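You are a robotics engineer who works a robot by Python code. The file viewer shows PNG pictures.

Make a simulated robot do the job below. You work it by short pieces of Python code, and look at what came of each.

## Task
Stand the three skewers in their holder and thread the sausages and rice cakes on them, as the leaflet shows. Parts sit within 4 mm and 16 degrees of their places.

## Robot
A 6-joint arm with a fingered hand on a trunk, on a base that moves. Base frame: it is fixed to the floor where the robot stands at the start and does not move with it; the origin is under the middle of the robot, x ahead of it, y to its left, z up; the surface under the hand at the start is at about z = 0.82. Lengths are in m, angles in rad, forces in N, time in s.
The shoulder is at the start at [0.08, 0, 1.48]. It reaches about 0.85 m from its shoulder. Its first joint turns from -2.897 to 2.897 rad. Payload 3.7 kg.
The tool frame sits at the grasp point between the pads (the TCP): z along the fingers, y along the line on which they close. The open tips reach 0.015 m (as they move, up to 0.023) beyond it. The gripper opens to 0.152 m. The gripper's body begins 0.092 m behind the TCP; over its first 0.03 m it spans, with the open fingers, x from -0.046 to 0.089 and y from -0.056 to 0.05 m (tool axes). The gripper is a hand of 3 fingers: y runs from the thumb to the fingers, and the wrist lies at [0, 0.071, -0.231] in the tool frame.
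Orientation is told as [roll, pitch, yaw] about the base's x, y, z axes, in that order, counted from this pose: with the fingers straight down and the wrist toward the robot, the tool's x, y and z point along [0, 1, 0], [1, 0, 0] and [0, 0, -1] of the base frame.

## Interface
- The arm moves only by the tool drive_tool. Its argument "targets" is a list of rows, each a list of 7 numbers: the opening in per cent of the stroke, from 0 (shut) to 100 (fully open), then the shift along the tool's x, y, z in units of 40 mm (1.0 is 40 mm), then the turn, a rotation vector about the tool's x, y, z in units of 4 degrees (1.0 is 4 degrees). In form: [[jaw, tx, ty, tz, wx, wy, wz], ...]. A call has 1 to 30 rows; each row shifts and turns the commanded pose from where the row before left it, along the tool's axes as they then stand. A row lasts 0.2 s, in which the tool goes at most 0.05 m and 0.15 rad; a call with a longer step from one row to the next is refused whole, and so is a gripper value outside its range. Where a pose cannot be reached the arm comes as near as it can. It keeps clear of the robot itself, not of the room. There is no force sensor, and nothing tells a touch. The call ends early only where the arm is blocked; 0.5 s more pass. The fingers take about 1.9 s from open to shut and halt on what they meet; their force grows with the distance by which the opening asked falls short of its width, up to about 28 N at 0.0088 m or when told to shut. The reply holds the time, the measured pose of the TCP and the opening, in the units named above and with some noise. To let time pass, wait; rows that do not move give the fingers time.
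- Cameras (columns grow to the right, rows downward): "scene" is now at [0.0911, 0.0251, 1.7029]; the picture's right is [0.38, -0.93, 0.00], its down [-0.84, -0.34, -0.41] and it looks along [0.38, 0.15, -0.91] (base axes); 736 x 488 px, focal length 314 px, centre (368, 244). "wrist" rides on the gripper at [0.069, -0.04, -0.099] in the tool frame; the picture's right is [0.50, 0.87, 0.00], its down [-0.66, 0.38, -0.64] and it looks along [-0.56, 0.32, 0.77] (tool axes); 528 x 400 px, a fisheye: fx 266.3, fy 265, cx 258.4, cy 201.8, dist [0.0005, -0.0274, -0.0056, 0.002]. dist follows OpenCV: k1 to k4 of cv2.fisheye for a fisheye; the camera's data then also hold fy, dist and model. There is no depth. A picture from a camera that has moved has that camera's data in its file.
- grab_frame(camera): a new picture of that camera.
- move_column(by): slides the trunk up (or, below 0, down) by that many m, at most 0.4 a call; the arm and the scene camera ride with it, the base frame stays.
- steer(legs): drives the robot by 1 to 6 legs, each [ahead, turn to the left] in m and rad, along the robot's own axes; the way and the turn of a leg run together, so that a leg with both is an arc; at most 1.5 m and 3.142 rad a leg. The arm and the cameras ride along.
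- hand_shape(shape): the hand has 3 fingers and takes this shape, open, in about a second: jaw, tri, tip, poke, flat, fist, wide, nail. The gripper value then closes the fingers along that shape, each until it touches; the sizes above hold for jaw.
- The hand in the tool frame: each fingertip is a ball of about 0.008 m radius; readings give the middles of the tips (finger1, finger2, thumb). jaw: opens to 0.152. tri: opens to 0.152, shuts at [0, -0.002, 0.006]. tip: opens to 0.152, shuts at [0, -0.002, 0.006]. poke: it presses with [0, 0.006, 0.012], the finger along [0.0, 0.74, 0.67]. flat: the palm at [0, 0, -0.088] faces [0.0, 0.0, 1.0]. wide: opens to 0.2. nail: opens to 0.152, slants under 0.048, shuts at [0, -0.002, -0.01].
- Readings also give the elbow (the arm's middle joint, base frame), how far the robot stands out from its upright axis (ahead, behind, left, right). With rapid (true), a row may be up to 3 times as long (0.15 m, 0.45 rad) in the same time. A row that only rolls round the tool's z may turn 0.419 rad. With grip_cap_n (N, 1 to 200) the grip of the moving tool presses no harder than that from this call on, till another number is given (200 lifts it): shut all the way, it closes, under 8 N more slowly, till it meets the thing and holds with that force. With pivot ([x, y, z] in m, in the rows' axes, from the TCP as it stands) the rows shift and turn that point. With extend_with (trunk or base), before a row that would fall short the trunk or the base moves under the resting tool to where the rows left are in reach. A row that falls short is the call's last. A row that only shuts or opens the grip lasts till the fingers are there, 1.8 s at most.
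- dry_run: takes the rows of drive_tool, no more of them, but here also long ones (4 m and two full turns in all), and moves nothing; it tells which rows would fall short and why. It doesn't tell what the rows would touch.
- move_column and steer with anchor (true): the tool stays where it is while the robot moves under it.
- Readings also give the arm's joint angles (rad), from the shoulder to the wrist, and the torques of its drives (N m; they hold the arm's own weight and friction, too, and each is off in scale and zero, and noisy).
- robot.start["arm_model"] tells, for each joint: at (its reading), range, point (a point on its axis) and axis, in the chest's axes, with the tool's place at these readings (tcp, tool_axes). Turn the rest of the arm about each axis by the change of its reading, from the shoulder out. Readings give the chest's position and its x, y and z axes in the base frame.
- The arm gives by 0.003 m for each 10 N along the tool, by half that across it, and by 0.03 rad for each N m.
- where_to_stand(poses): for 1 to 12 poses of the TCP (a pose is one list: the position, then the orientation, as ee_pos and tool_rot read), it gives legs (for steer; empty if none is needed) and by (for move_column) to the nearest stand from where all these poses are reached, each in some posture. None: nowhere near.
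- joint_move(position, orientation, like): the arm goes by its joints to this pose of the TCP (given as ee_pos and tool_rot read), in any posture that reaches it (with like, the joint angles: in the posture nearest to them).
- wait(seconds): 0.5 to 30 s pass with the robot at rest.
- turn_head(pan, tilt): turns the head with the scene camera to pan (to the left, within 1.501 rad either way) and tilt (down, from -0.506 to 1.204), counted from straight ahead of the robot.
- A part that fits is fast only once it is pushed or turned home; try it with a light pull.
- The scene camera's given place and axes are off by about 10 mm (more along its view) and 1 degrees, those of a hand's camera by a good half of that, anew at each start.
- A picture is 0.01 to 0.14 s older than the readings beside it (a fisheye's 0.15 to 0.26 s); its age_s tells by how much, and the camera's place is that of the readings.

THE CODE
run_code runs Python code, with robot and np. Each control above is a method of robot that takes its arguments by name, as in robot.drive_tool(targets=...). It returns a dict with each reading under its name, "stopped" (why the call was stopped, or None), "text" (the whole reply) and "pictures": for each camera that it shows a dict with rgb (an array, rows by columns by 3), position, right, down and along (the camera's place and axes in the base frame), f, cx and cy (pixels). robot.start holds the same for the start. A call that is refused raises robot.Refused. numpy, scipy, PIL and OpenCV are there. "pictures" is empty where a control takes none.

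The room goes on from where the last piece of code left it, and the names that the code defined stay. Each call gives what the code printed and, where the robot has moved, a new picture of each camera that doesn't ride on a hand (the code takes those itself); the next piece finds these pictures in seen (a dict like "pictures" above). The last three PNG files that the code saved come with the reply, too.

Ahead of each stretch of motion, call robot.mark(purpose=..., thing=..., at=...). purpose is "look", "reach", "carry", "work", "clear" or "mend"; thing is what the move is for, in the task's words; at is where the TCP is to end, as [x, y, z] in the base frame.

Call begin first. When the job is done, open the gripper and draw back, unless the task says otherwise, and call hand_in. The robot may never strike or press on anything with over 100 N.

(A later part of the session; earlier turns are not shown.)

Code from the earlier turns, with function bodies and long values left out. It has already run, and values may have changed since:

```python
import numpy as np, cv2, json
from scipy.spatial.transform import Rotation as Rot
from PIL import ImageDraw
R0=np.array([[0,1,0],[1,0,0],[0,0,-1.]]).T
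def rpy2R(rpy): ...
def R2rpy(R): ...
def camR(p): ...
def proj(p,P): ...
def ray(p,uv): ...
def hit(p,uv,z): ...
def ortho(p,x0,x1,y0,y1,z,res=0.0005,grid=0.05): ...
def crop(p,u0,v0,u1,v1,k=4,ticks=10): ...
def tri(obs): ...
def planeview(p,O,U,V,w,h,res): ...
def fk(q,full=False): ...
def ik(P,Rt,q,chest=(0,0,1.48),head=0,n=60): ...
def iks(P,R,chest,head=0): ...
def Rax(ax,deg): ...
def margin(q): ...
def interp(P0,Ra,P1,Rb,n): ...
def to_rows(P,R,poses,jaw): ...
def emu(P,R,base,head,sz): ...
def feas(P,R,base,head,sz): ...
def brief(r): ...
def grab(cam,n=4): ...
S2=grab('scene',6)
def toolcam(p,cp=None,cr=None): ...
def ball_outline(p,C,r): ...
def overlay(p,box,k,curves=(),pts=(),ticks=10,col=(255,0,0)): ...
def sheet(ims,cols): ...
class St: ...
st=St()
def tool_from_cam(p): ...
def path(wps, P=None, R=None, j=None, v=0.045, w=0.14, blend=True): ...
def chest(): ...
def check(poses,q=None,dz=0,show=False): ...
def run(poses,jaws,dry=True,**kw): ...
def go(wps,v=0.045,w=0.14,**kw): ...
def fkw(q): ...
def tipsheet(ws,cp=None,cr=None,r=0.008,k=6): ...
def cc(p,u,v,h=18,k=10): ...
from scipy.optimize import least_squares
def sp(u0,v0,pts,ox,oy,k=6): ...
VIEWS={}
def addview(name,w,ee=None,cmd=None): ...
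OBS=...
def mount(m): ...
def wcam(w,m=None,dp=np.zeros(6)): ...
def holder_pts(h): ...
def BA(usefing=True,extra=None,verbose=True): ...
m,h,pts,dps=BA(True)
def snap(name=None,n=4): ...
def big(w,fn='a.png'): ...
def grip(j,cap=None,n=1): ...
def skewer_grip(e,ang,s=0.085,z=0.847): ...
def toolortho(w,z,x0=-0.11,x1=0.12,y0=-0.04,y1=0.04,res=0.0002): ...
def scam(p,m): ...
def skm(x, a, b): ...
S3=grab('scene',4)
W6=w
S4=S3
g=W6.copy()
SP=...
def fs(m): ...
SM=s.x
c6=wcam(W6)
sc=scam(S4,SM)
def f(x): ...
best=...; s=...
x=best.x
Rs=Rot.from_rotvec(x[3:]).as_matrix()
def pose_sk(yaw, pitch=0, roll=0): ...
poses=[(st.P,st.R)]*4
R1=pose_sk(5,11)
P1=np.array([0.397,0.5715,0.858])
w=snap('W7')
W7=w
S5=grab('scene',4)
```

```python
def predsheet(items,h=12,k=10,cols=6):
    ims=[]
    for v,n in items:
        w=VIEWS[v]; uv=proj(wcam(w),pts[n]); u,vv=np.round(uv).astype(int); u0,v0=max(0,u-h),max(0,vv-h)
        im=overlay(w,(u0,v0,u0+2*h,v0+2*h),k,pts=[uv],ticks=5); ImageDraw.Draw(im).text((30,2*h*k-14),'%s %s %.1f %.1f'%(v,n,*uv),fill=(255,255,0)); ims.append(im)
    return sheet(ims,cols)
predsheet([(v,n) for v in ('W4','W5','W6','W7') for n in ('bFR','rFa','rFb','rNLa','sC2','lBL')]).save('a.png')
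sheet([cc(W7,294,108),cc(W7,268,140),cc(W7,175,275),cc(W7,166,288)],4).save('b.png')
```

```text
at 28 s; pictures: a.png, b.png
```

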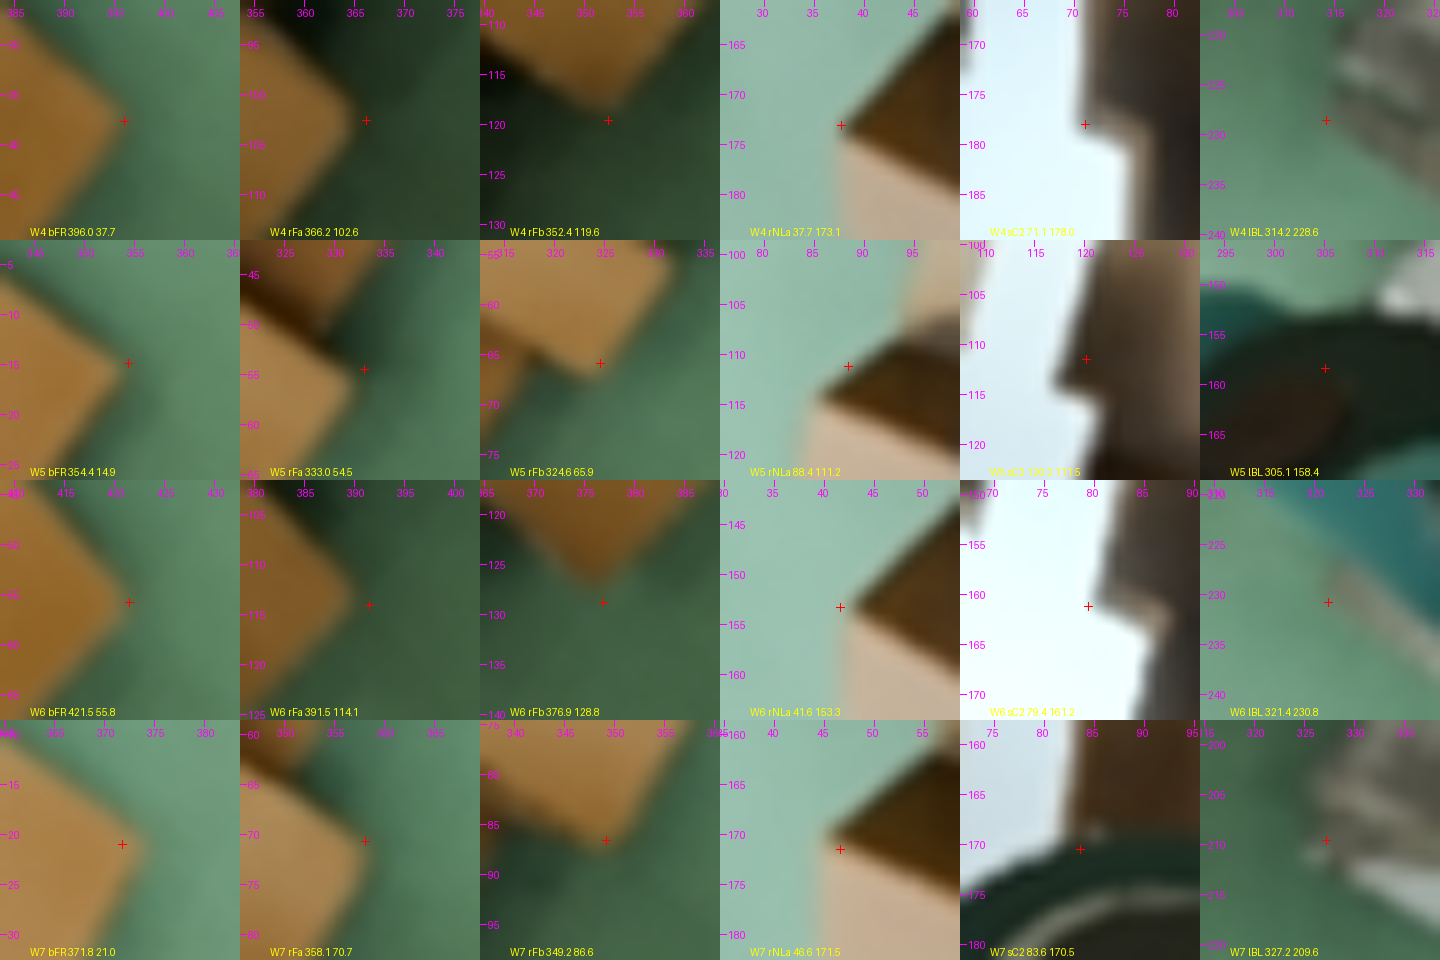

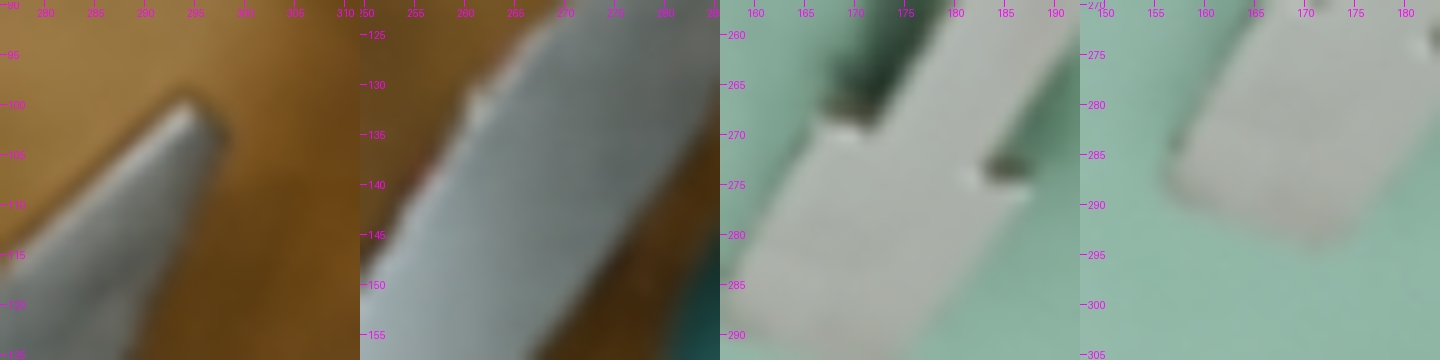

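```python
OBS['W4']=dict(bFR=(396,37.5),rFa=(365.3,102.3),rFb=(351.6,119.6),rNLa=(37.7,173.9),sC2=(71.2,179.3))
OBS['W5']=dict(bFR=(354,15.7),rFa=(332.2,56.2),rFb=(323.8,68),rNLa=(84.8,114.7),sC2=(117,114.7))
OBS['W6']=dict(bFR=(421.4,55.7),rFa=(390.3,113.3),rFb=(376.2,127.8),rNLa=(42.6,153.3),sC2=(80.2,161.5))
OBS['W7']=dict(bFR=(374.5,21.3),rFa=(358.7,71.5),rFb=(349.6,88.3),rNLa=(44.8,170.2),lBL=(324.7,211))
m,h,pts,dps=BA(True); print({k:v.round(4).tolist() for k,v in pts.items()}); MOUNT=m; HOLD=h
c7=wcam(W7,dp=dps['W7'])
def f(x):
    r=[(proj(c7,skm(x,[0.181,0.0415,0.0415,0],[0,0.0041,-0.0041,0]))-[[296.3,101.3],[171.8,270.2],[182.3,275],[164.5,292]]).ravel()/0.6]
    r.append((proj(sc,skm(x,[0,0.0415],[0,0]))-[[254,314],[256.7,297]]).ravel()/1.5)
    R=Rot.from_rotvec(x[3:]).as_matrix(); r.append([R[2,1]/0.01])
    return np.concatenate(r)
s=least_squares(f,x,x_scale=0.01); x=s.x; print(s.fun.round(1)); Rs=Rot.from_rotvec(x[3:]).as_matrix(); print(Rs[:,0])
P7=W7['P']+dps['W7'][:3]; R7=Rot.from_rotvec(dps['W7'][3:]).as_matrix()@W7['R']
for a in (0,0.082,0.12,0.135,0.15,0.181): print(a,skm(x,a,0).round(4).tolist(),(R7.T@(skm(x,a,0)[0]-P7)*1000).round(1))
```

```text
cost 36.5 mount mm/mrad [-3.78   6.113  5.078  0.284  3.602  2.037] sd [0.788 0.792 1.653 3.446 2.697 2.141]
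holder [0.3398, 0.2275, 0.8554, 0.0608, 0.2407, 0.0562, 0.0802] sd [1.349 2.02  2.342 4.806 1.681 0.878 0.879]
finger [ 9.755  1.501 -0.317]
W2 [-0.2  0.2  0.6  3.8  0.6  0.7] rms 0.35 worst lBL 0.9
W3 [-0.2 -0.1 -0.  -0.9 -0.6  0.3] rms 0.28 worst hFL 0.7
W0 [-0.1  0.1  0.  -0.1  0.4 -0. ] rms 0.34 worst h2 0.5
W1 [ 0.   0.   0.1  0.1 -0.6 -0.2] rms 0.26 worst bNL 0.5
W4 [ 0.1  0.1  0.  -0.3 -0.2 -1.6] rms 0.13 worst sC2 0.3
W5 [ 1.2 -0.2 -2.7 -0.9 -1.  -0.2] rms 0.19 worst rNLa 0.4
W6 [-0.1  0.3  0.7  0.1 -0.2 -1.1] rms 0.15 worst rFb 0.3
W7 [-0.  -0.3 -0.7 -0.2  0.9 10.1] rms 0.48 worst lBL 1.1
{'bFR': [0.5084, 0.5639, 0.8235], 'bNL': [0.3076, 0.6745, 0.8232], 'bNR': [0.3296, 0.5363, 0.8234], 'lBL': [0.3989, 0.512, 0.8254], 'rFa': [0.4734, 0.5588, 0.8384], 'rFb': [0.4637, 0.5572, 0.8382], 'rNLa': [0.3378, 0.6788, 0.8385], 'rNLb': [0.3284, 0.6776, 0.8385], 'rNa': [0.3598, 0.542, 0.8384], 'rNb': [0.3499, 0.54, 0.8384], 'sA1': [0.3677, 0.5717, 0.8413], 'sA2': [0.3683, 0.5635, 0.8414], 'sAe': [0.3267, 0.5605, 0.8416], 'sAt': [0.5064, 0.5891, 0.8414], 'sC1': [0.3533, 0.6608, 0.8414], 'sC2': [0.3544, 0.6521, 0.8415], 'sCe': [0.3118, 0.6499, 0.8413], 'hFL': [0.3045, 0.3459, 0.8554], 'hBL': [0.3605, 0.3493, 0.8554], 'hFR': [0.3191, 0.1057, 0.8554], 'hBR': [0.3751, 0.1091, 0.8554], 'h1': [0.3349, 0.3076, 0.8554], 'h2': [0.3398, 0.2275, 0.8554], 'h3': [0.3447, 0.1475, 0.8554]}
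[-0.1  0.1 -0.3  0.6  0.5 -0.9 -0.2  0.2  0.  -0.6  0.1 -0.6 -0.1]
[0.956 0.091 0.279]
0 [[0.2679, 0.5672, 0.8201]] [-133.6   -8.3   12.1]
0.082 [[0.3463, 0.5747, 0.843]] [-52.   -8.1   4.7]
0.12 [[0.3827, 0.5781, 0.8536]] [-14.1  -8.    1.3]
0.135 [[0.397, 0.5795, 0.8577]] [ 0.8 -8.  -0. ]
0.15 [[0.4113, 0.5808, 0.8619]] [15.8 -7.9 -1.4]
0.181 [[0.441, 0.5837, 0.8706]] [46.6 -7.9 -4.2]
at 28 s; pictures: none, as the robot has not moved
```

```python
R2=pose_sk(5.4,15.5); C=skm(x,0.135,0)[0]+0.0015*R2[:,2]
P2=C-0.0062*R2[:,2]+0.0035*R2[:,1]; print(P2)
go([(P2,R2,18,0.004)],w=0.05)
grip(0,4)
st.last=robot.wait(seconds=0.5); print(st.last['fingertips'],st.last['finger_gap'])
W8=snap('W8'); big(W8); toolortho(W8,0.0047,-0.15,0.08).save('b.png')
```

```text
[0.396 0.576 0.862]
t 29.1 cmd [0.3961, 0.5759, 0.8623] err mm [ 1.4 -1.1 -0.3] rot [ 0.    -0.003  0.002] gap 0.0267
grip t 30.2 gap 0.0108 tips [[0.0117, 0.0066, 0.0061], [-0.0113, 0.0063, 0.0073], [0.0001, -0.0165, 0.0066]] None
[[0.0093, 0.0054, 0.0049], [-0.0078, 0.0049, 0.0057], [-0.0002, -0.0156, 0.0054]] 0.0104
at 31 s; pictures: scene, a.png, b.png
```

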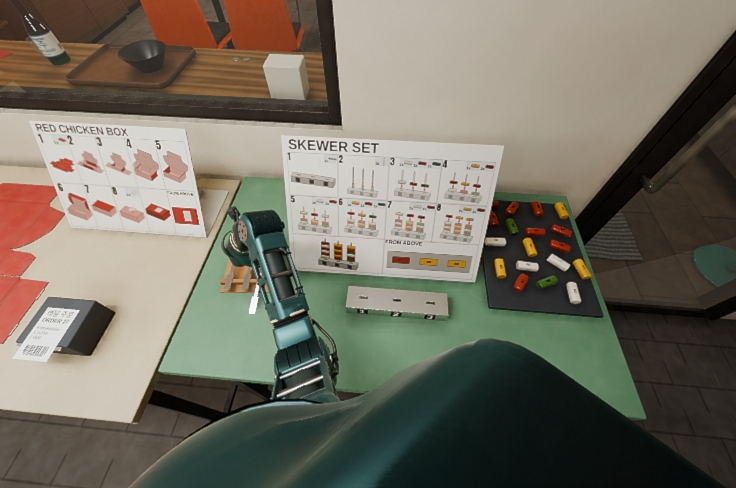

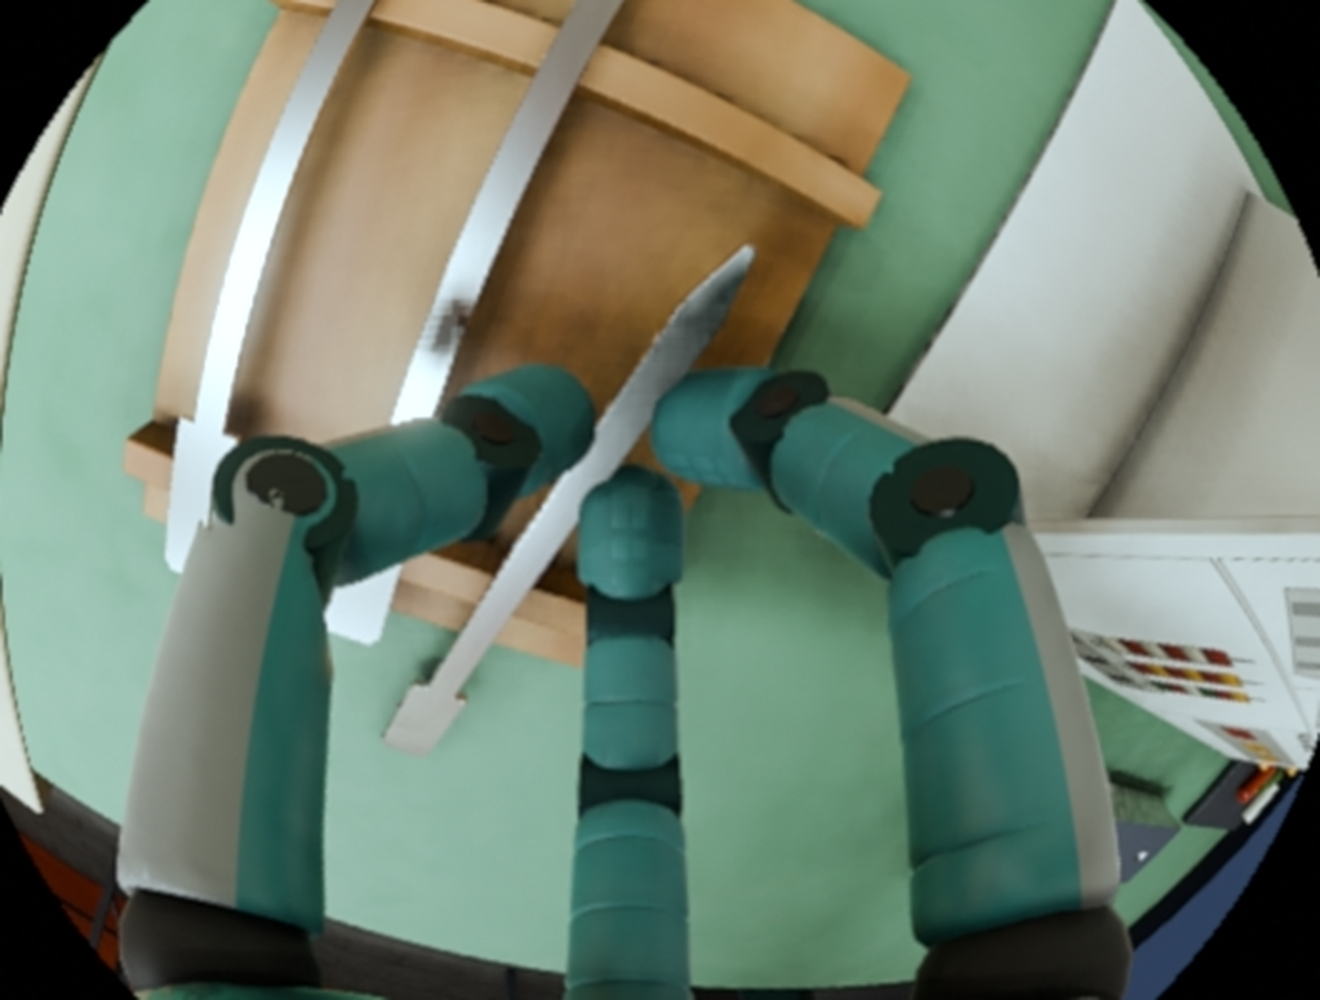

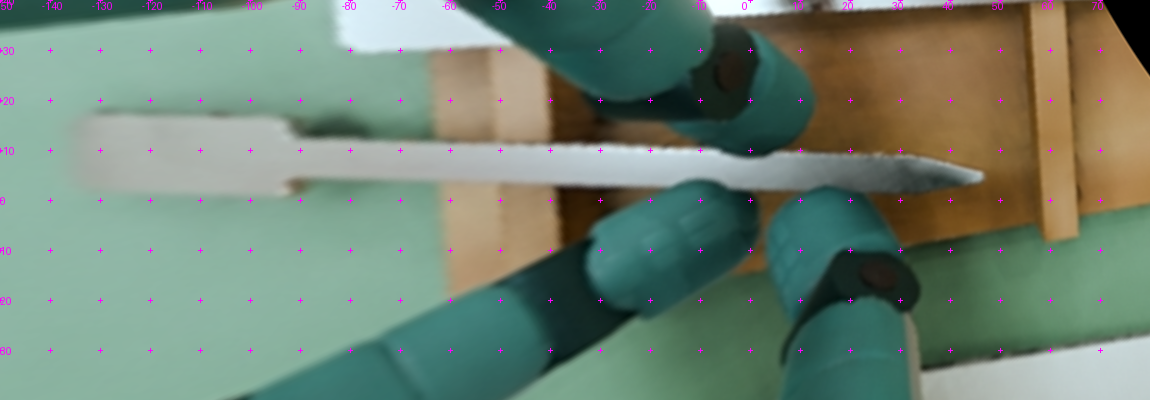

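```python
def tcp_for(C,R,y=-0.006,z=0.0062): return np.array(C)-R[:,1]*y-R[:,2]*z
C0=st.P+st.R@np.array([0,-0.006,0.0062]); C1=np.array([0.4295,0.5865,0.8402]); print(C0)
wps=[]
for t in (0.33,0.66,1.0):
    R=pose_sk(5.4,15.5*(1-t)); C=C0+(C1-C0)*t+[0,0,0.002*np.sin(np.pi*t)]; wps.append((tcp_for(C,R),R,0,0.006))
robot.mark(purpose='mend',thing='skewer',at=wps[-1][0].tolist())
go(wps,w=0.045)
st.last=robot.wait(seconds=0.5); print(st.last['fingertips'],st.last['finger_gap'])
W9=snap('W9'); big(W9); toolortho(W9,0.0047,-0.15,0.08).save('b.png')
```

```text
[0.397 0.582 0.856]
t 32.6 cmd [0.4301, 0.5805, 0.8464] err mm [0.2 0.4 1.9] rot [-0.     0.001 -0.   ] gap 0.0096
[[0.0093, 0.0054, 0.0049], [-0.0078, 0.0049, 0.0057], [0.0, -0.0157, 0.0062]] 0.0101
at 33 s; pictures: scene, a.png, b.png
```

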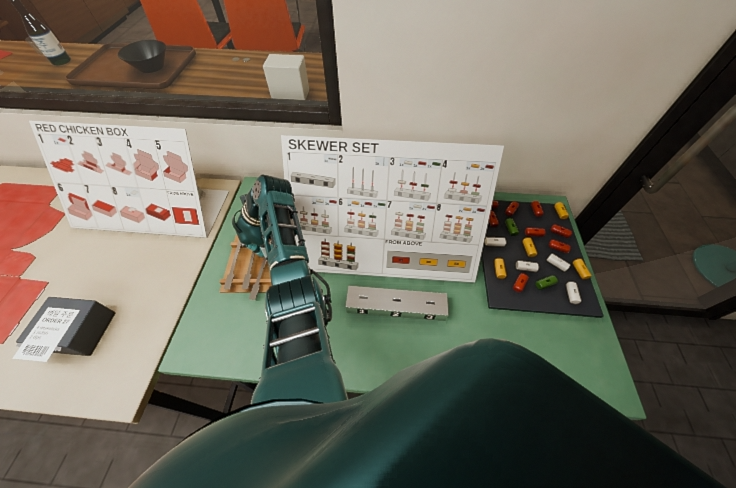

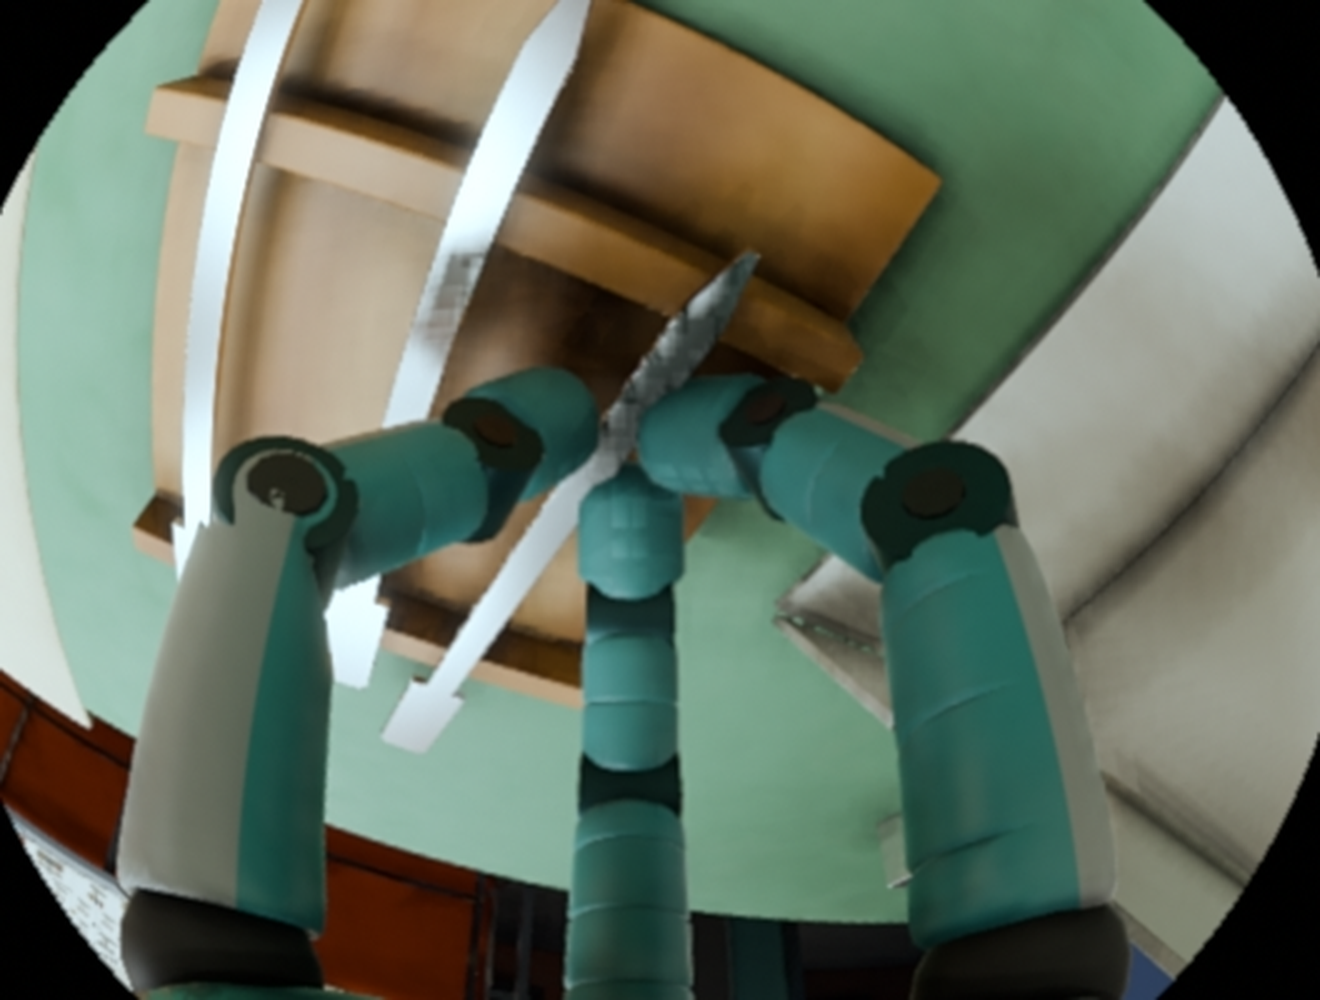

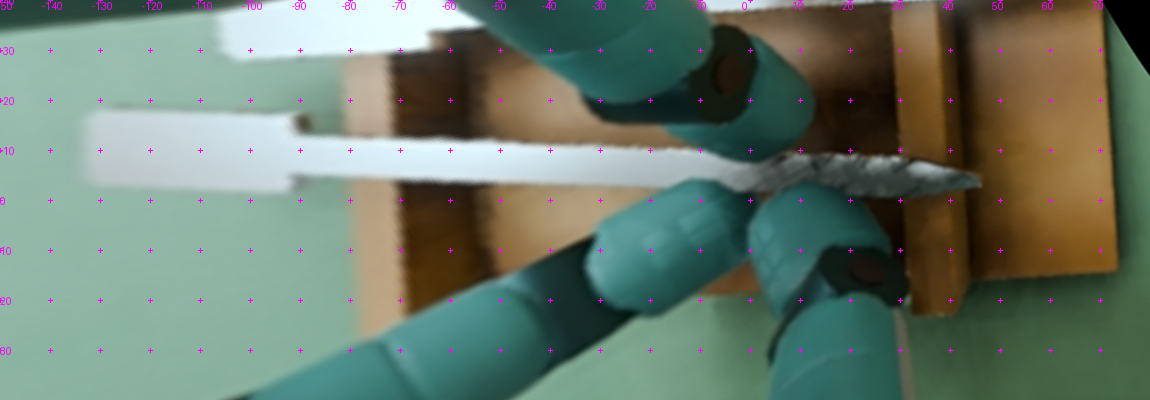

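```python
robot.mark(purpose='carry',thing='skewer',at=[0.345,0.147,0.96])
go([(st.P+[0,0,0.007],None,0,0.004)])
st.last=robot.wait(seconds=0.5); print(st.last['fingertips'],st.last['finger_gap']); Wa=snap()
st.last=robot.wait(seconds=2.5); print(st.last['fingertips'],st.last['finger_gap']); Wb=snap()
big(Wb); sheet([toolortho(w,0.0047,-0.15,0.08,-0.03,0.02) for w in (W9,Wa,Wb)],1).save('b.png')
```

```text
t 34.0 cmd [0.4301, 0.5805, 0.8534] err mm [ 2.5 -1.5 -0.8] rot [ 0.    -0.001 -0.   ] gap 0.0101
[[0.0093, 0.0054, 0.0049], [-0.0078, 0.0049, 0.0057], [-0.0004, -0.0153, 0.0061]] 0.0101
[[0.0093, 0.0054, 0.0049], [-0.0078, 0.0049, 0.0057], [-0.0004, -0.0153, 0.0061]] 0.0105
at 37 s; pictures: scene, a.png, b.png
```

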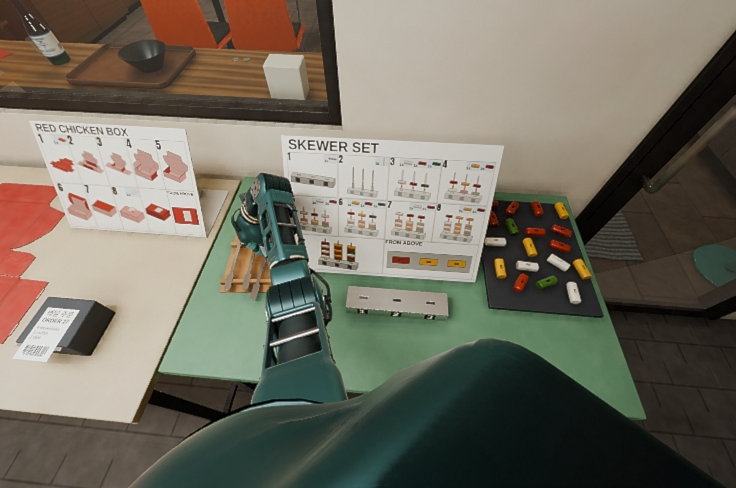

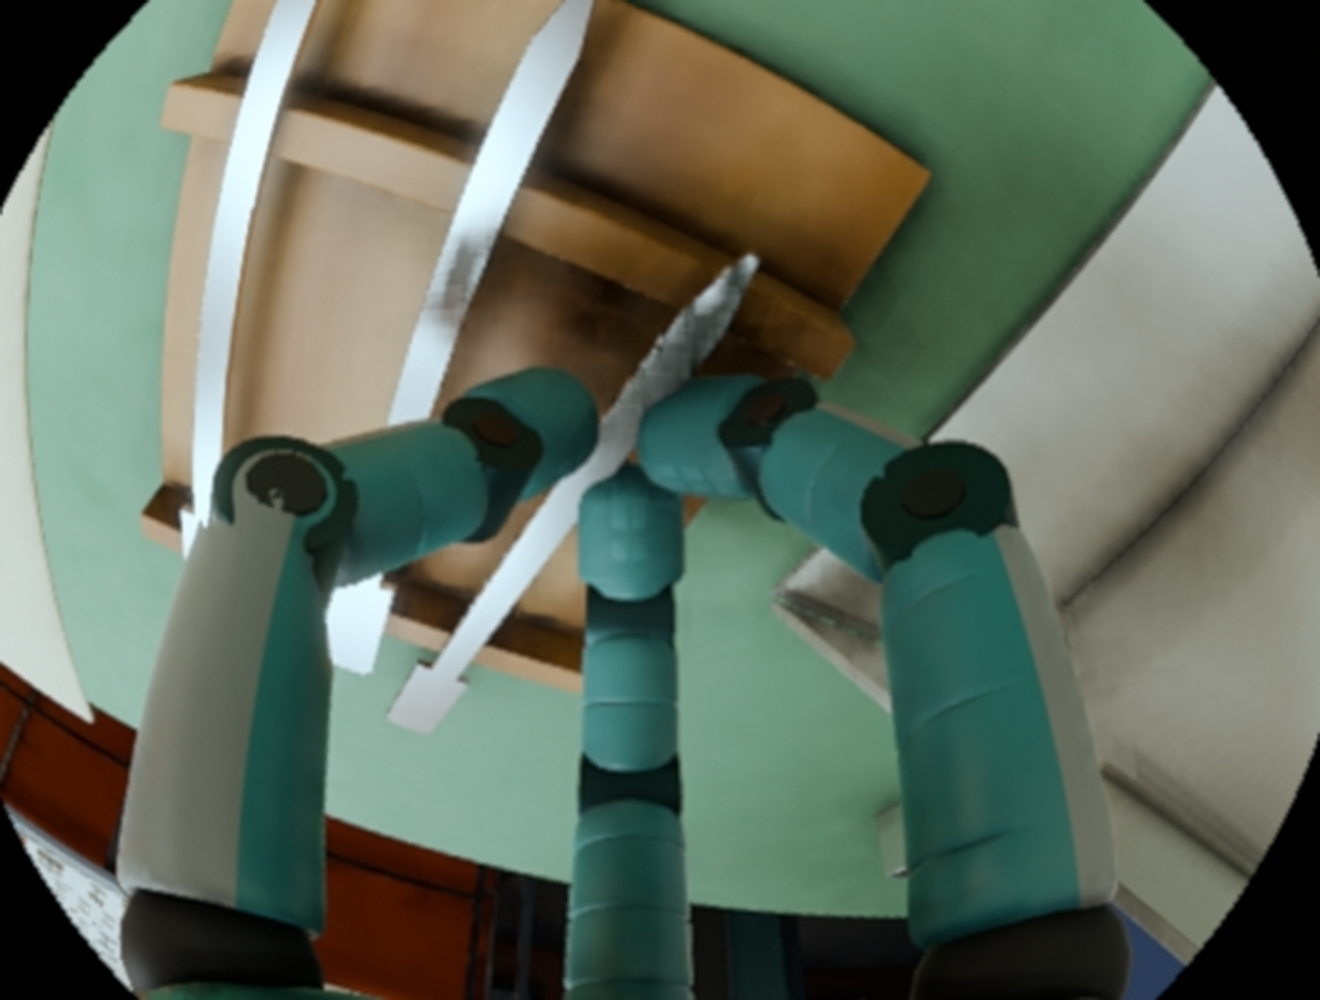

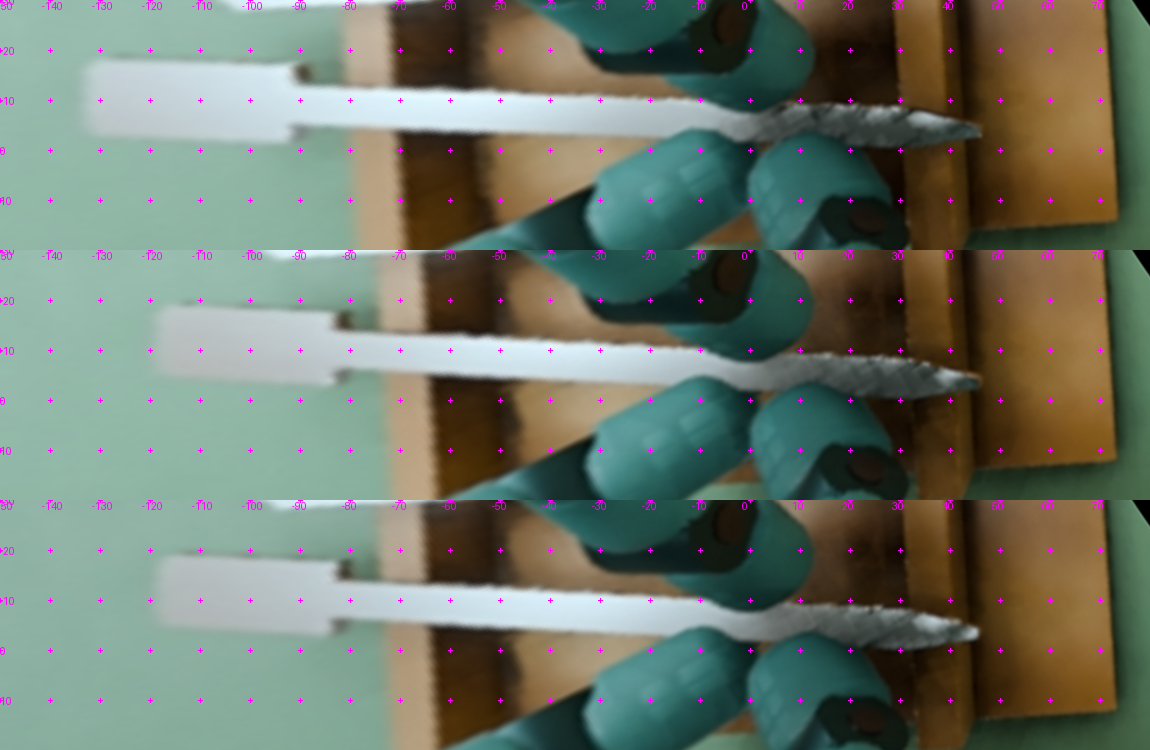

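```python
Rv=pose_sk(5.4); dA=Rv[:,0].copy(); up=np.array([0,0,1.])
rail=C1-dA*0.0855; rail[2]=0.8399
def arc(center,rad,a0,a1,R,d,step=8):
    n=max(1,int(np.ceil(abs(a1-a0)/step)))
    return [(tcp_for(center+rad*(d*np.cos(a)+up*np.sin(a)),R),R,0,0.009) for a in np.radians(np.linspace(a0,a1,n+1)[1:])]
ph=np.radians(24.6); endA=rail-0.0485*(dA*np.cos(ph)+up*np.sin(ph)); print(endA)
go(arc(rail,0.0855,5,24.6,Rv,dA)+arc(endA,0.134,24.6,48,Rv,dA))
print(st.last['fingertips']); Wa=snap(); big(Wa)
S5=grab('scene',4); crop(S5,200,220,320,330,8).save('b.png')
```

```text
[0.3   0.574 0.82 ]
t 39.6 cmd [0.3903, 0.5768, 0.9255] err mm [ 2.6 -0.3 -0.8] rot [-0.002 -0.001 -0.   ] gap 0.0095
[[0.0084, 0.0051, 0.0043], [-0.006, 0.0034, 0.0047], [-0.0007, -0.0131, 0.005]]
at 40 s; pictures: scene, a.png, b.png
```

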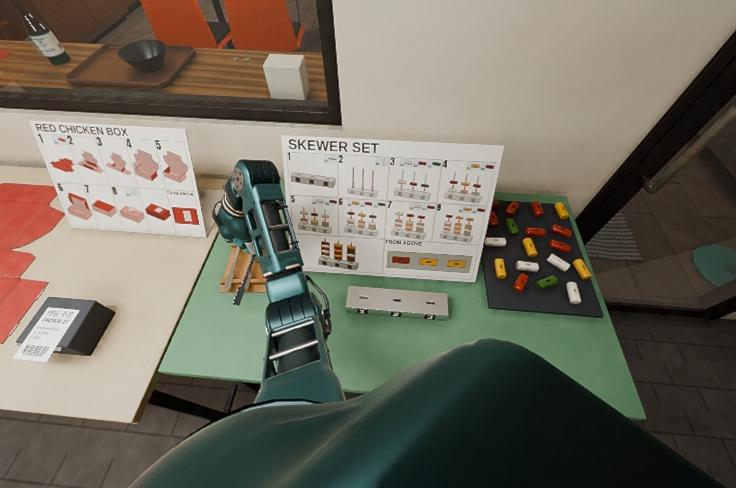

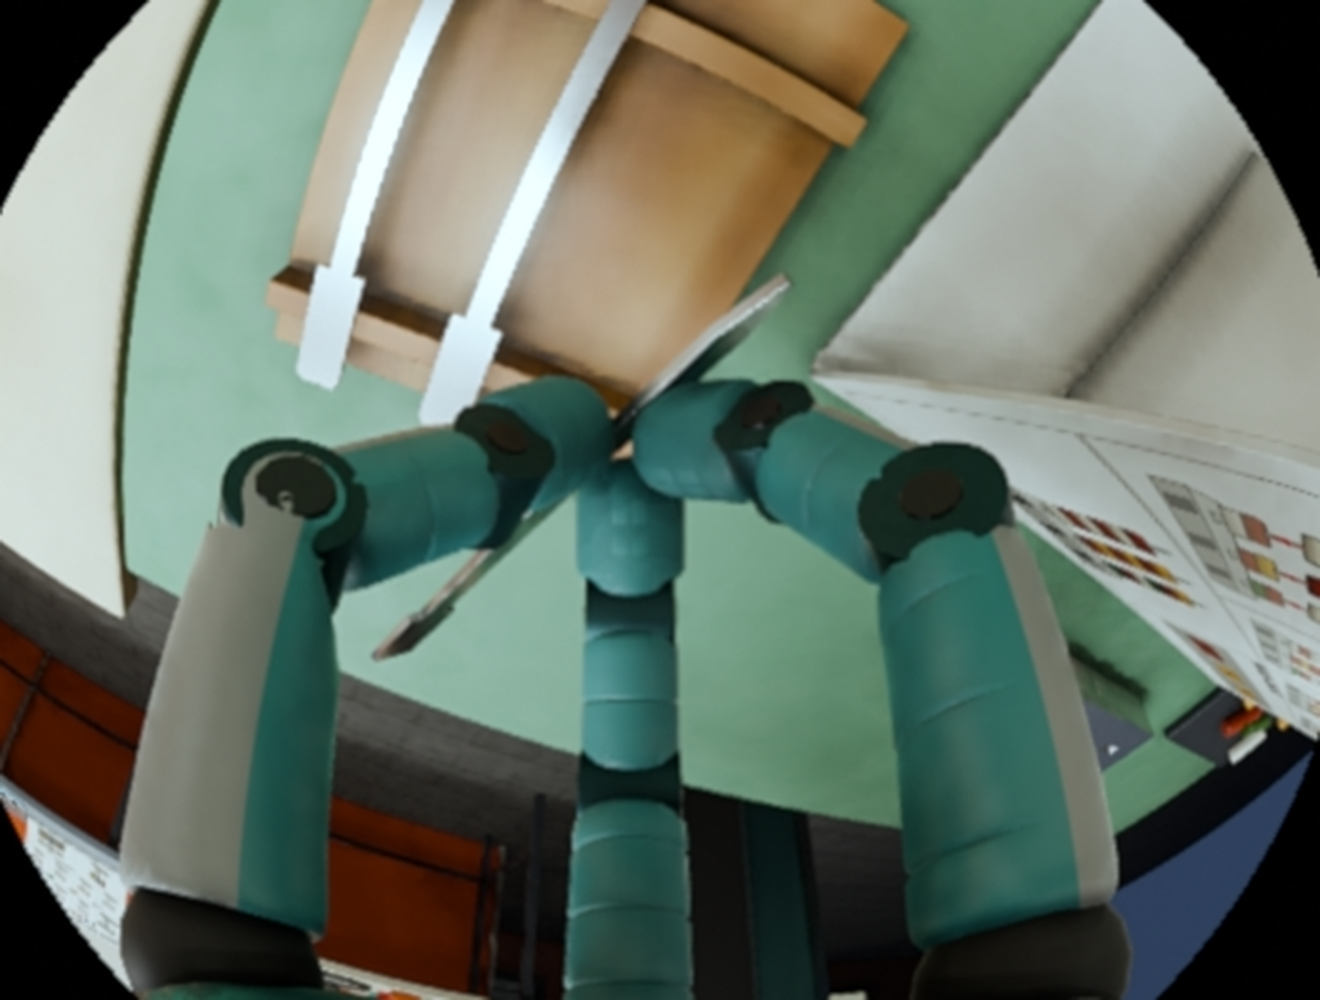

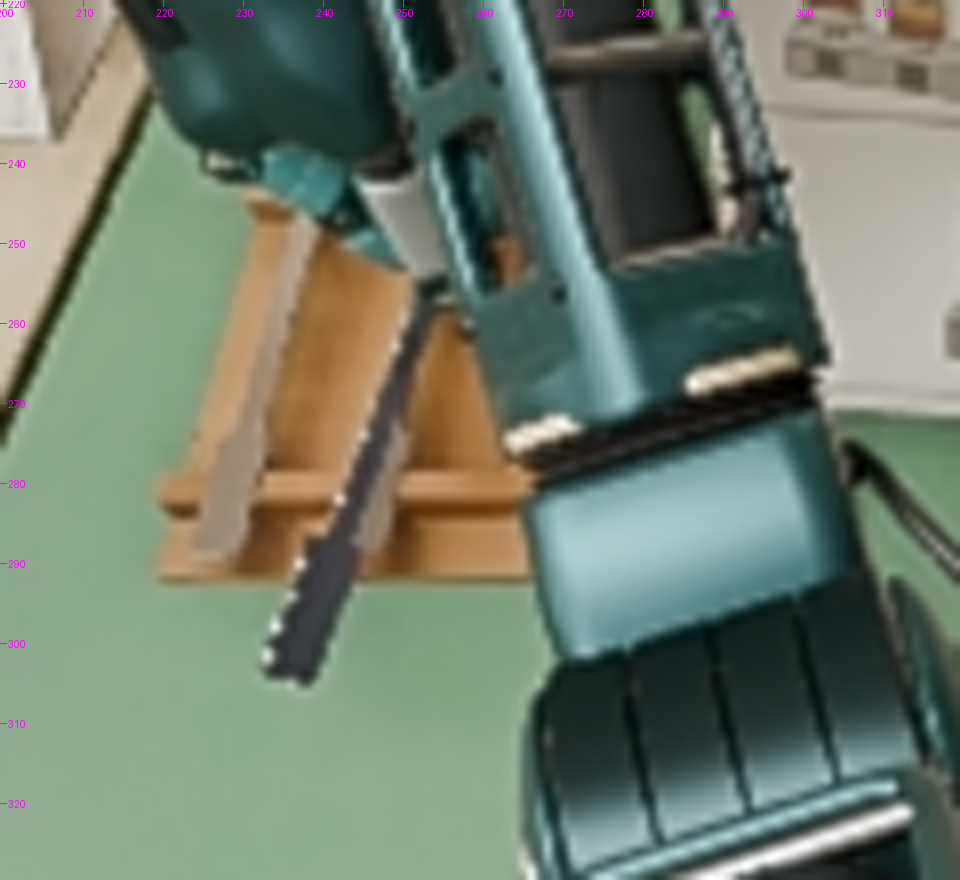

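```python
st.last=robot.wait(seconds=0.5); print(st.last['fingertips'],st.last['finger_gap']); Wb=snap('W10'); W10=Wb
S6=grab('scene',4)
g=Wb.copy(); g['rgb']=(255*(Wb['rgb']/255.)**0.75).astype(np.uint8)
crop(g,140,100,330,275,6).save('a.png'); crop(S6,225,245,265,312,14,5).save('b.png')
print(np.abs(Wa['rgb'].astype(float)-Wb['rgb'])[240:270,145:185].max())
```

```text
[[0.0084, 0.0051, 0.0043], [-0.006, 0.0034, 0.0047], [-0.0007, -0.0131, 0.005]] 0.0095
18.0
at 40 s; pictures: scene, a.png, b.png
```

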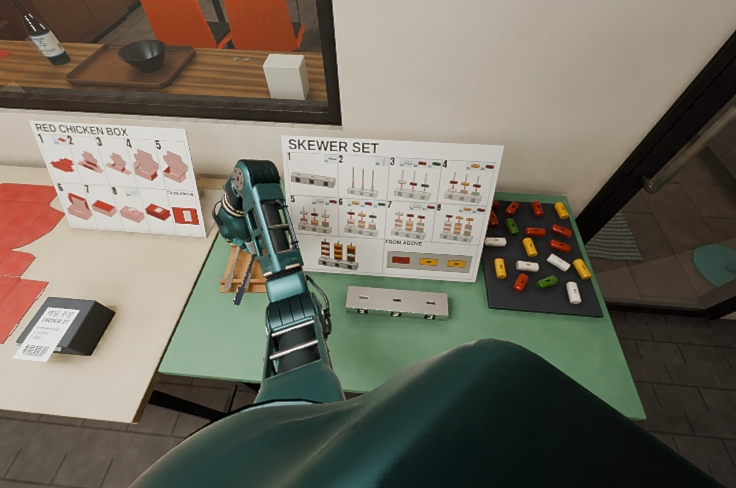

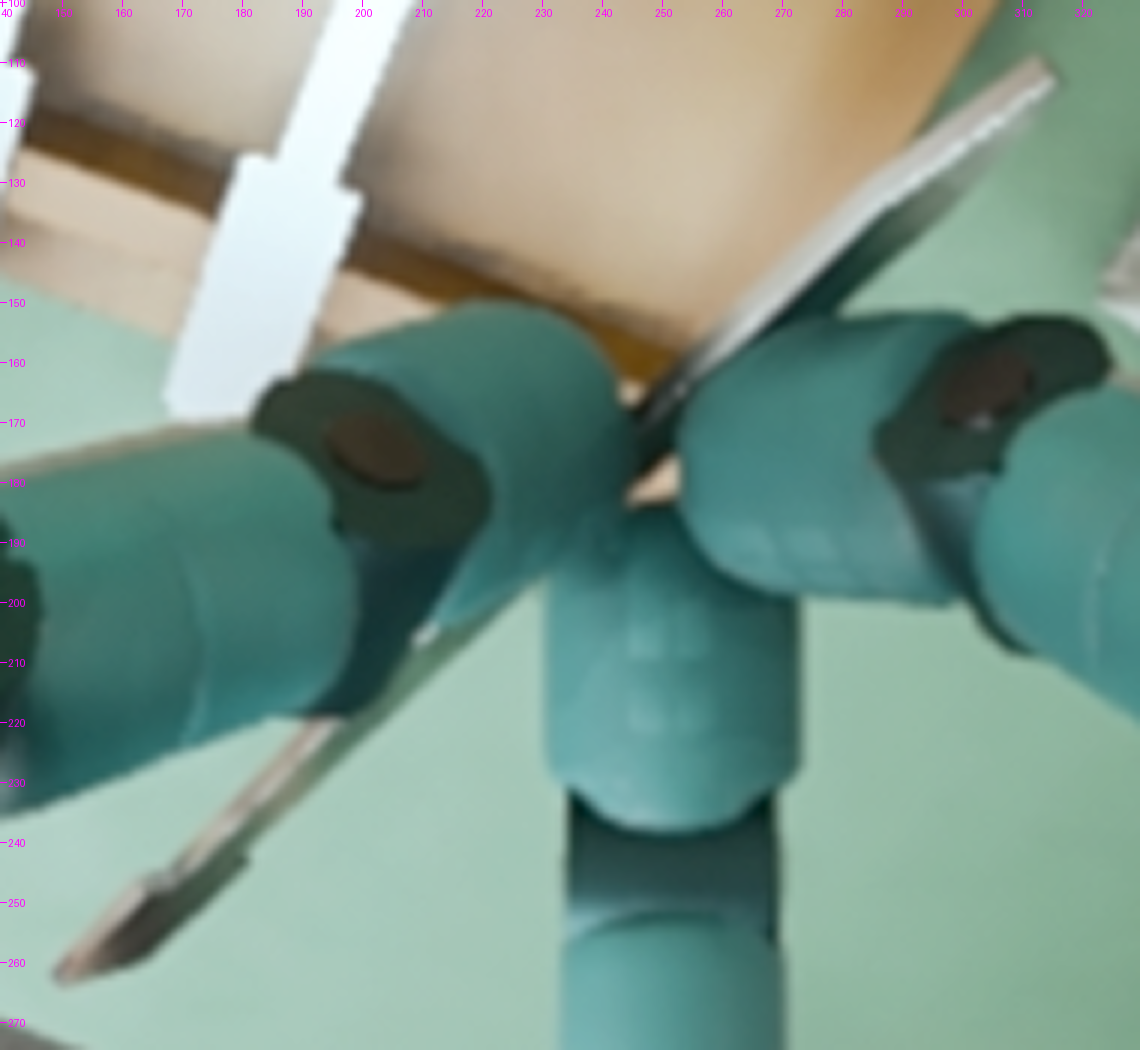

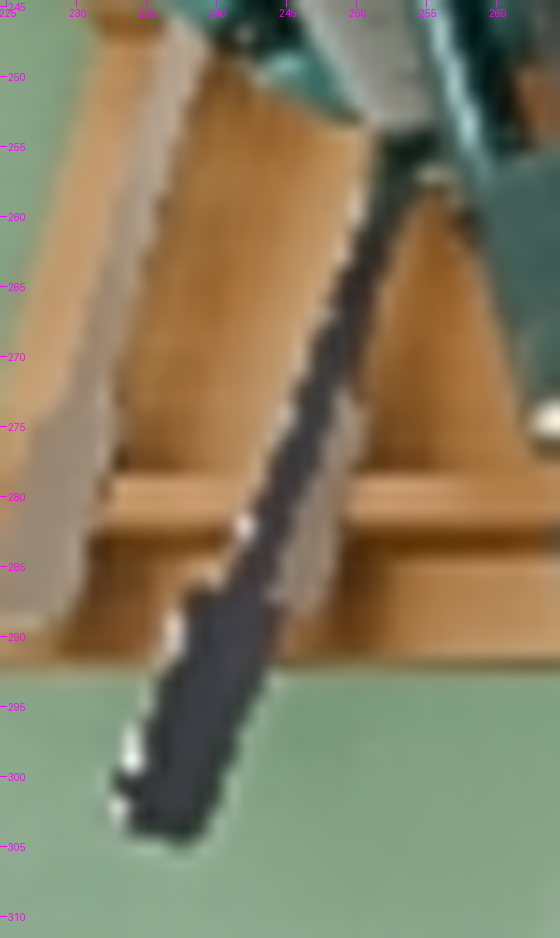

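```python
def sk_fit(c,ptsobs,lines,sobs=None,sc=None,x0=None,prior=None):
    def f(x):
        r=[((proj(c,skm(x,a,b))[0]-uv)/sg) for a,b,uv,sg in ptsobs]
        for b,uvs in lines:
            A=skm(x,[0.0,0.18],[b,b])-c['position']; n=np.cross(A[0],A[1]); n/=np.linalg.norm(n); r.append(ray(c,uvs)@n*266/0.6)
        if sobs: r+=[(proj(sc,skm(x,a,b))[0]-uv)/sg for a,b,uv,sg in sobs]
        if prior: r.append(prior(x))
        return np.concatenate(r)
    return least_squares(f,x0,x_scale=0.01)
def sk_report(x,w,As=(0,0.041,0.12,0.134,0.15,0.181)):
    Rs=Rot.from_rotvec(x[3:]).as_matrix(); print('axes in tool',(w['R'].T@Rs).T.round(3).tolist())
    for a in As: print(a,skm(x,a,0)[0].round(4).tolist(),(w['R'].T@(skm(x,a,0)[0]-w['P'])*1000).round(1))
c=wcam(W10); sc=scam(S6,SM)
x0=np.r_[W10['P']+W10['R']@[0.045,-0.004,0],Rot.from_matrix(Rax('z',5)@Rax('y',-10)@Rax('x',50)).as_rotvec()]
s=sk_fit(c,[(0.181,0,(315.5,114.5),1.5),(0.0415,0.0079,(166,247.5),1.5),(0.0415,-0.0079,(181,243),1),(0.001,0.0079,(151,262),1.5),(0.001,-0.0079,(163,260),1.5)],
 [(0.0041,[(287,134),(253,164.5),(194,221),(172,243.5)]),(-0.0041,[(291,139),(279,150),(229,197),(200,222),(182,238)])],
 [(0,0,(235.5,304.3),1),(0.0415,0,(241.3,287.3),1)],sc,x0)
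print(s.cost,s.fun.round(1)); sk_report(s.x,W10); x10=s.x
```

```text
8.730314949064562 [-0.5 -0.3 -1.1  0.1  0.7 -1.  -1.6  1.4  0.5 -0.8  0.4 -0.5 -0.3  0.6 -0.8 -0.3  1.9 -0.3 -1.4  0.1  0.2  1.  -0.2]
axes in tool [[0.974, 0.149, -0.17], [-0.011, -0.719, -0.695], [-0.225, 0.679, -0.699]]
0 [0.2574, 0.5859, 0.8878] [-132.5  -22.2   37.5]
0.041 [0.2978, 0.5836, 0.8948] [-92.6 -16.1  30.5]
0.12 [0.3755, 0.5792, 0.9082] [-15.6  -4.4  17.1]
0.134 [0.3893, 0.5784, 0.9106] [-2.  -2.3 14.7]
0.15 [0.405, 0.5775, 0.9133] [13.6  0.1 12. ]
0.181 [0.4355, 0.5758, 0.9186] [43.8  4.7  6.8]
at 40 s; pictures: none, as the robot has not moved
```

```python
def grasp_prior(w,z0,sg):
    def pr(x):
        A=(skm(x,[0,0.181],[0,0])-w['P'])@w['R']; t=-A[0,0]/(A[1,0]-A[0,0]); return [((A[0]+t*(A[1]-A[0]))[2]-z0)/sg]
    return pr
s=sk_fit(c,[(0.181,0,(315.5,114.5),1.5),(0.0415,0.0079,(166,247.5),1.5),(0.0415,-0.0079,(181,243),1),(0.001,0.0079,(151,262),1.5),(0.001,-0.0079,(163,260),1.5)],
 [(0.0041,[(287,134),(253,164.5),(194,221),(172,243.5)]),(-0.0041,[(291,139),(279,150),(229,197),(200,222),(182,238)])],
 [(0,0,(235.5,304.3),1),(0.0415,0,(241.3,287.3),1)],sc,x0,grasp_prior(W10,0.0075,0.001))
print(s.cost,s.fun.round(1)); sk_report(s.x,W10); x10=s.x
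def inhand(x,w):
    Rs=Rot.from_rotvec(x[3:]).as_matrix(); E=skm(x,0,0)[0]-0.0014*Rs[:,2]
    return w['R'].T@(E-w['P']),w['R'].T@Rs
Et,Rst=inhand(x10,W10)
hy=HOLD[3]; Rslot=np.array([[0,0,1],[-np.sin(hy),np.cos(hy),0],[-np.cos(hy),-np.sin(hy),0]]).T
def put_pose(Et,Rst,E,Rs=None):
    R=(Rslot if Rs is None else Rs)@Rst.T; return np.array(E)-R@Et,R
Pq,Rq=put_pose(Et,Rst,pts['h3']+[0,0,0.025]); print(Pq,Rq.T)
poses,jaws=path([(Pq,Rq,0)],v=0.022,w=0.09); print(len(poses),check(poses,show=True))
print(np.array([P+R@Et for P,R in poses]))
print(robot.dry_run(targets=to_rows(st.P,st.R,poses,jaws))['text'])
```

```text
11.825153462048037 [-0.9  0.1 -1.6  0.8  0.4 -0.9 -1.3  1.2  1.  -1.5  0.6 -0.4 -0.4  0.5 -0.9 -0.4  1.9 -0.3 -1.3  0.4 -0.9  0.7 -1.6  0.9]
axes in tool [[0.969, 0.13, -0.211], [-0.058, -0.71, -0.702], [-0.241, 0.692, -0.68]]
0 [0.2599, 0.5859, 0.8885] [-130.1  -22.    36.8]
0.041 [0.2999, 0.5844, 0.8972] [-90.4 -16.6  28.1]
0.12 [0.3771, 0.5814, 0.9139] [-13.8  -6.4  11.5]
0.134 [0.3908, 0.5809, 0.9168] [-0.3 -4.6  8.5]
0.15 [0.4064, 0.5803, 0.9202] [15.2 -2.5  5.1]
0.181 [0.4367, 0.5791, 0.9268] [45.3  1.5 -1.4]
[0.334 0.15  1.017] [[ 0.244 -0.043  0.969]
 [-0.648 -0.751  0.13 ]
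 [ 0.722 -0.659 -0.211]]
[0.388 0.556 0.93 ] [ 0.51  0.62  1.56  0.59 -1.77  2.22] 0.23 [0.17 0.38 1.04]
[0.385 0.536 0.934] [ 0.52  0.57  1.68  0.54 -1.81  2.22] 0.2 [0.16 0.37 1.03]
[0.382 0.516 0.939] [ 0.53  0.52  1.79  0.49 -1.83  2.22] 0.17 [0.15 0.37 1.02]
[0.38  0.495 0.943] [ 0.53  0.47  1.89  0.43 -1.85  2.2 ] 0.15 [0.14 0.36 1.01]
[0.377 0.475 0.947] [ 0.54  0.43  1.99  0.38 -1.87  2.18] 0.14 [0.13 0.35 1.  ]
[0.374 0.455 0.952] [ 0.55  0.38  2.08  0.33 -1.87  2.16] 0.13 [0.11 0.34 0.99]
[0.372 0.434 0.956] [ 0.57  0.33  2.16  0.27 -1.87  2.12] 0.14 [0.1  0.33 0.99]
[0.369 0.414 0.96 ] [ 0.58  0.29  2.23  0.22 -1.86  2.09] 0.15 [0.09 0.33 0.98]
[0.366 0.394 0.965] [ 0.59  0.24  2.3   0.18 -1.84  2.05] 0.17 [0.08 0.32 0.98]
[0.364 0.373 0.969] [ 0.61  0.19  2.35  0.13 -1.81  2.01] 0.2 [0.06 0.31 0.97]
[0.361 0.353 0.973] [ 0.63  0.13  2.41  0.09 -1.76  1.97] 0.16 [0.05 0.3  0.97]
[0.358 0.333 0.978] [ 0.65  0.08  2.45  0.05 -1.71  1.93] 0.11 [0.03 0.29 0.96]
[0.356 0.312 0.982] [ 0.68  0.02  2.49  0.03 -1.64  1.9 ] 0.08 [0.01 0.29 0.96]
[0.353 0.292 0.987] [ 0.72 -0.04  2.52  0.   -1.56  1.86] 0.05 [-0.01  0.28  0.96]
[0.35  0.272 0.991] [ 0.76 -0.09  2.54 -0.01 -1.47  1.82] 0.03 [-0.03  0.27  0.96]
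[0.348 0.251 0.995] [ 0.81 -0.15  2.55 -0.01 -1.37  1.78] 0.01 [-0.05  0.27  0.96]
[0.345 0.231 1.   ] [ 0.86 -0.21  2.55 -0.   -1.26  1.73] 0.01 [-0.06  0.27  0.96]
[0.342 0.211 1.004] [ 0.93 -0.26  2.55  0.02 -1.15  1.68] 0.02 [-0.08  0.27  0.96]
[0.34  0.19  1.008] [ 1.   -0.3   2.54  0.05 -1.03  1.62] 0.03 [-0.1   0.27  0.96]
[0.337 0.17  1.013] [ 1.08 -0.33  2.51  0.11 -0.92  1.54] 0.05 [-0.11  0.28  0.97]
[0.334 0.15  1.017] [ 1.17 -0.36  2.48  0.19 -0.81  1.44] 0.08 [-0.12  0.29  0.97]
21 {'margin': np.float64(0.01), 'maxstep': np.float64(0.14), 'elbowz': np.float64(0.956), 'q': array([ 1.17, -0.36,  0.  ,  2.48,  0.19, -0.81,  1.44])}
[[0.259 0.57  0.884]
 [0.26  0.552 0.88 ]
 [0.261 0.533 0.877]
 [0.263 0.515 0.873]
 [0.265 0.496 0.87 ]
 [0.268 0.476 0.867]
 [0.272 0.457 0.865]
 [0.275 0.437 0.863]
 [0.279 0.416 0.861]
 [0.284 0.396 0.86 ]
 [0.289 0.375 0.859]
 [0.294 0.353 0.859]
 [0.299 0.332 0.859]
 [0.304 0.31  0.86 ]
 [0.31  0.287 0.861]
 [0.316 0.265 0.863]
 [0.322 0.242 0.865]
 [0.327 0.219 0.868]
 [0.333 0.195 0.871]
 [0.339 0.171 0.876]
 [0.345 0.147 0.88 ]]
every row is in reach
fingertips at the last pose, as now bent (base frame): [[0.337, 0.142, 1.025], [0.334, 0.143, 1.01], [0.347, 0.155, 1.014]]
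at 40 s; pictures: scene
```

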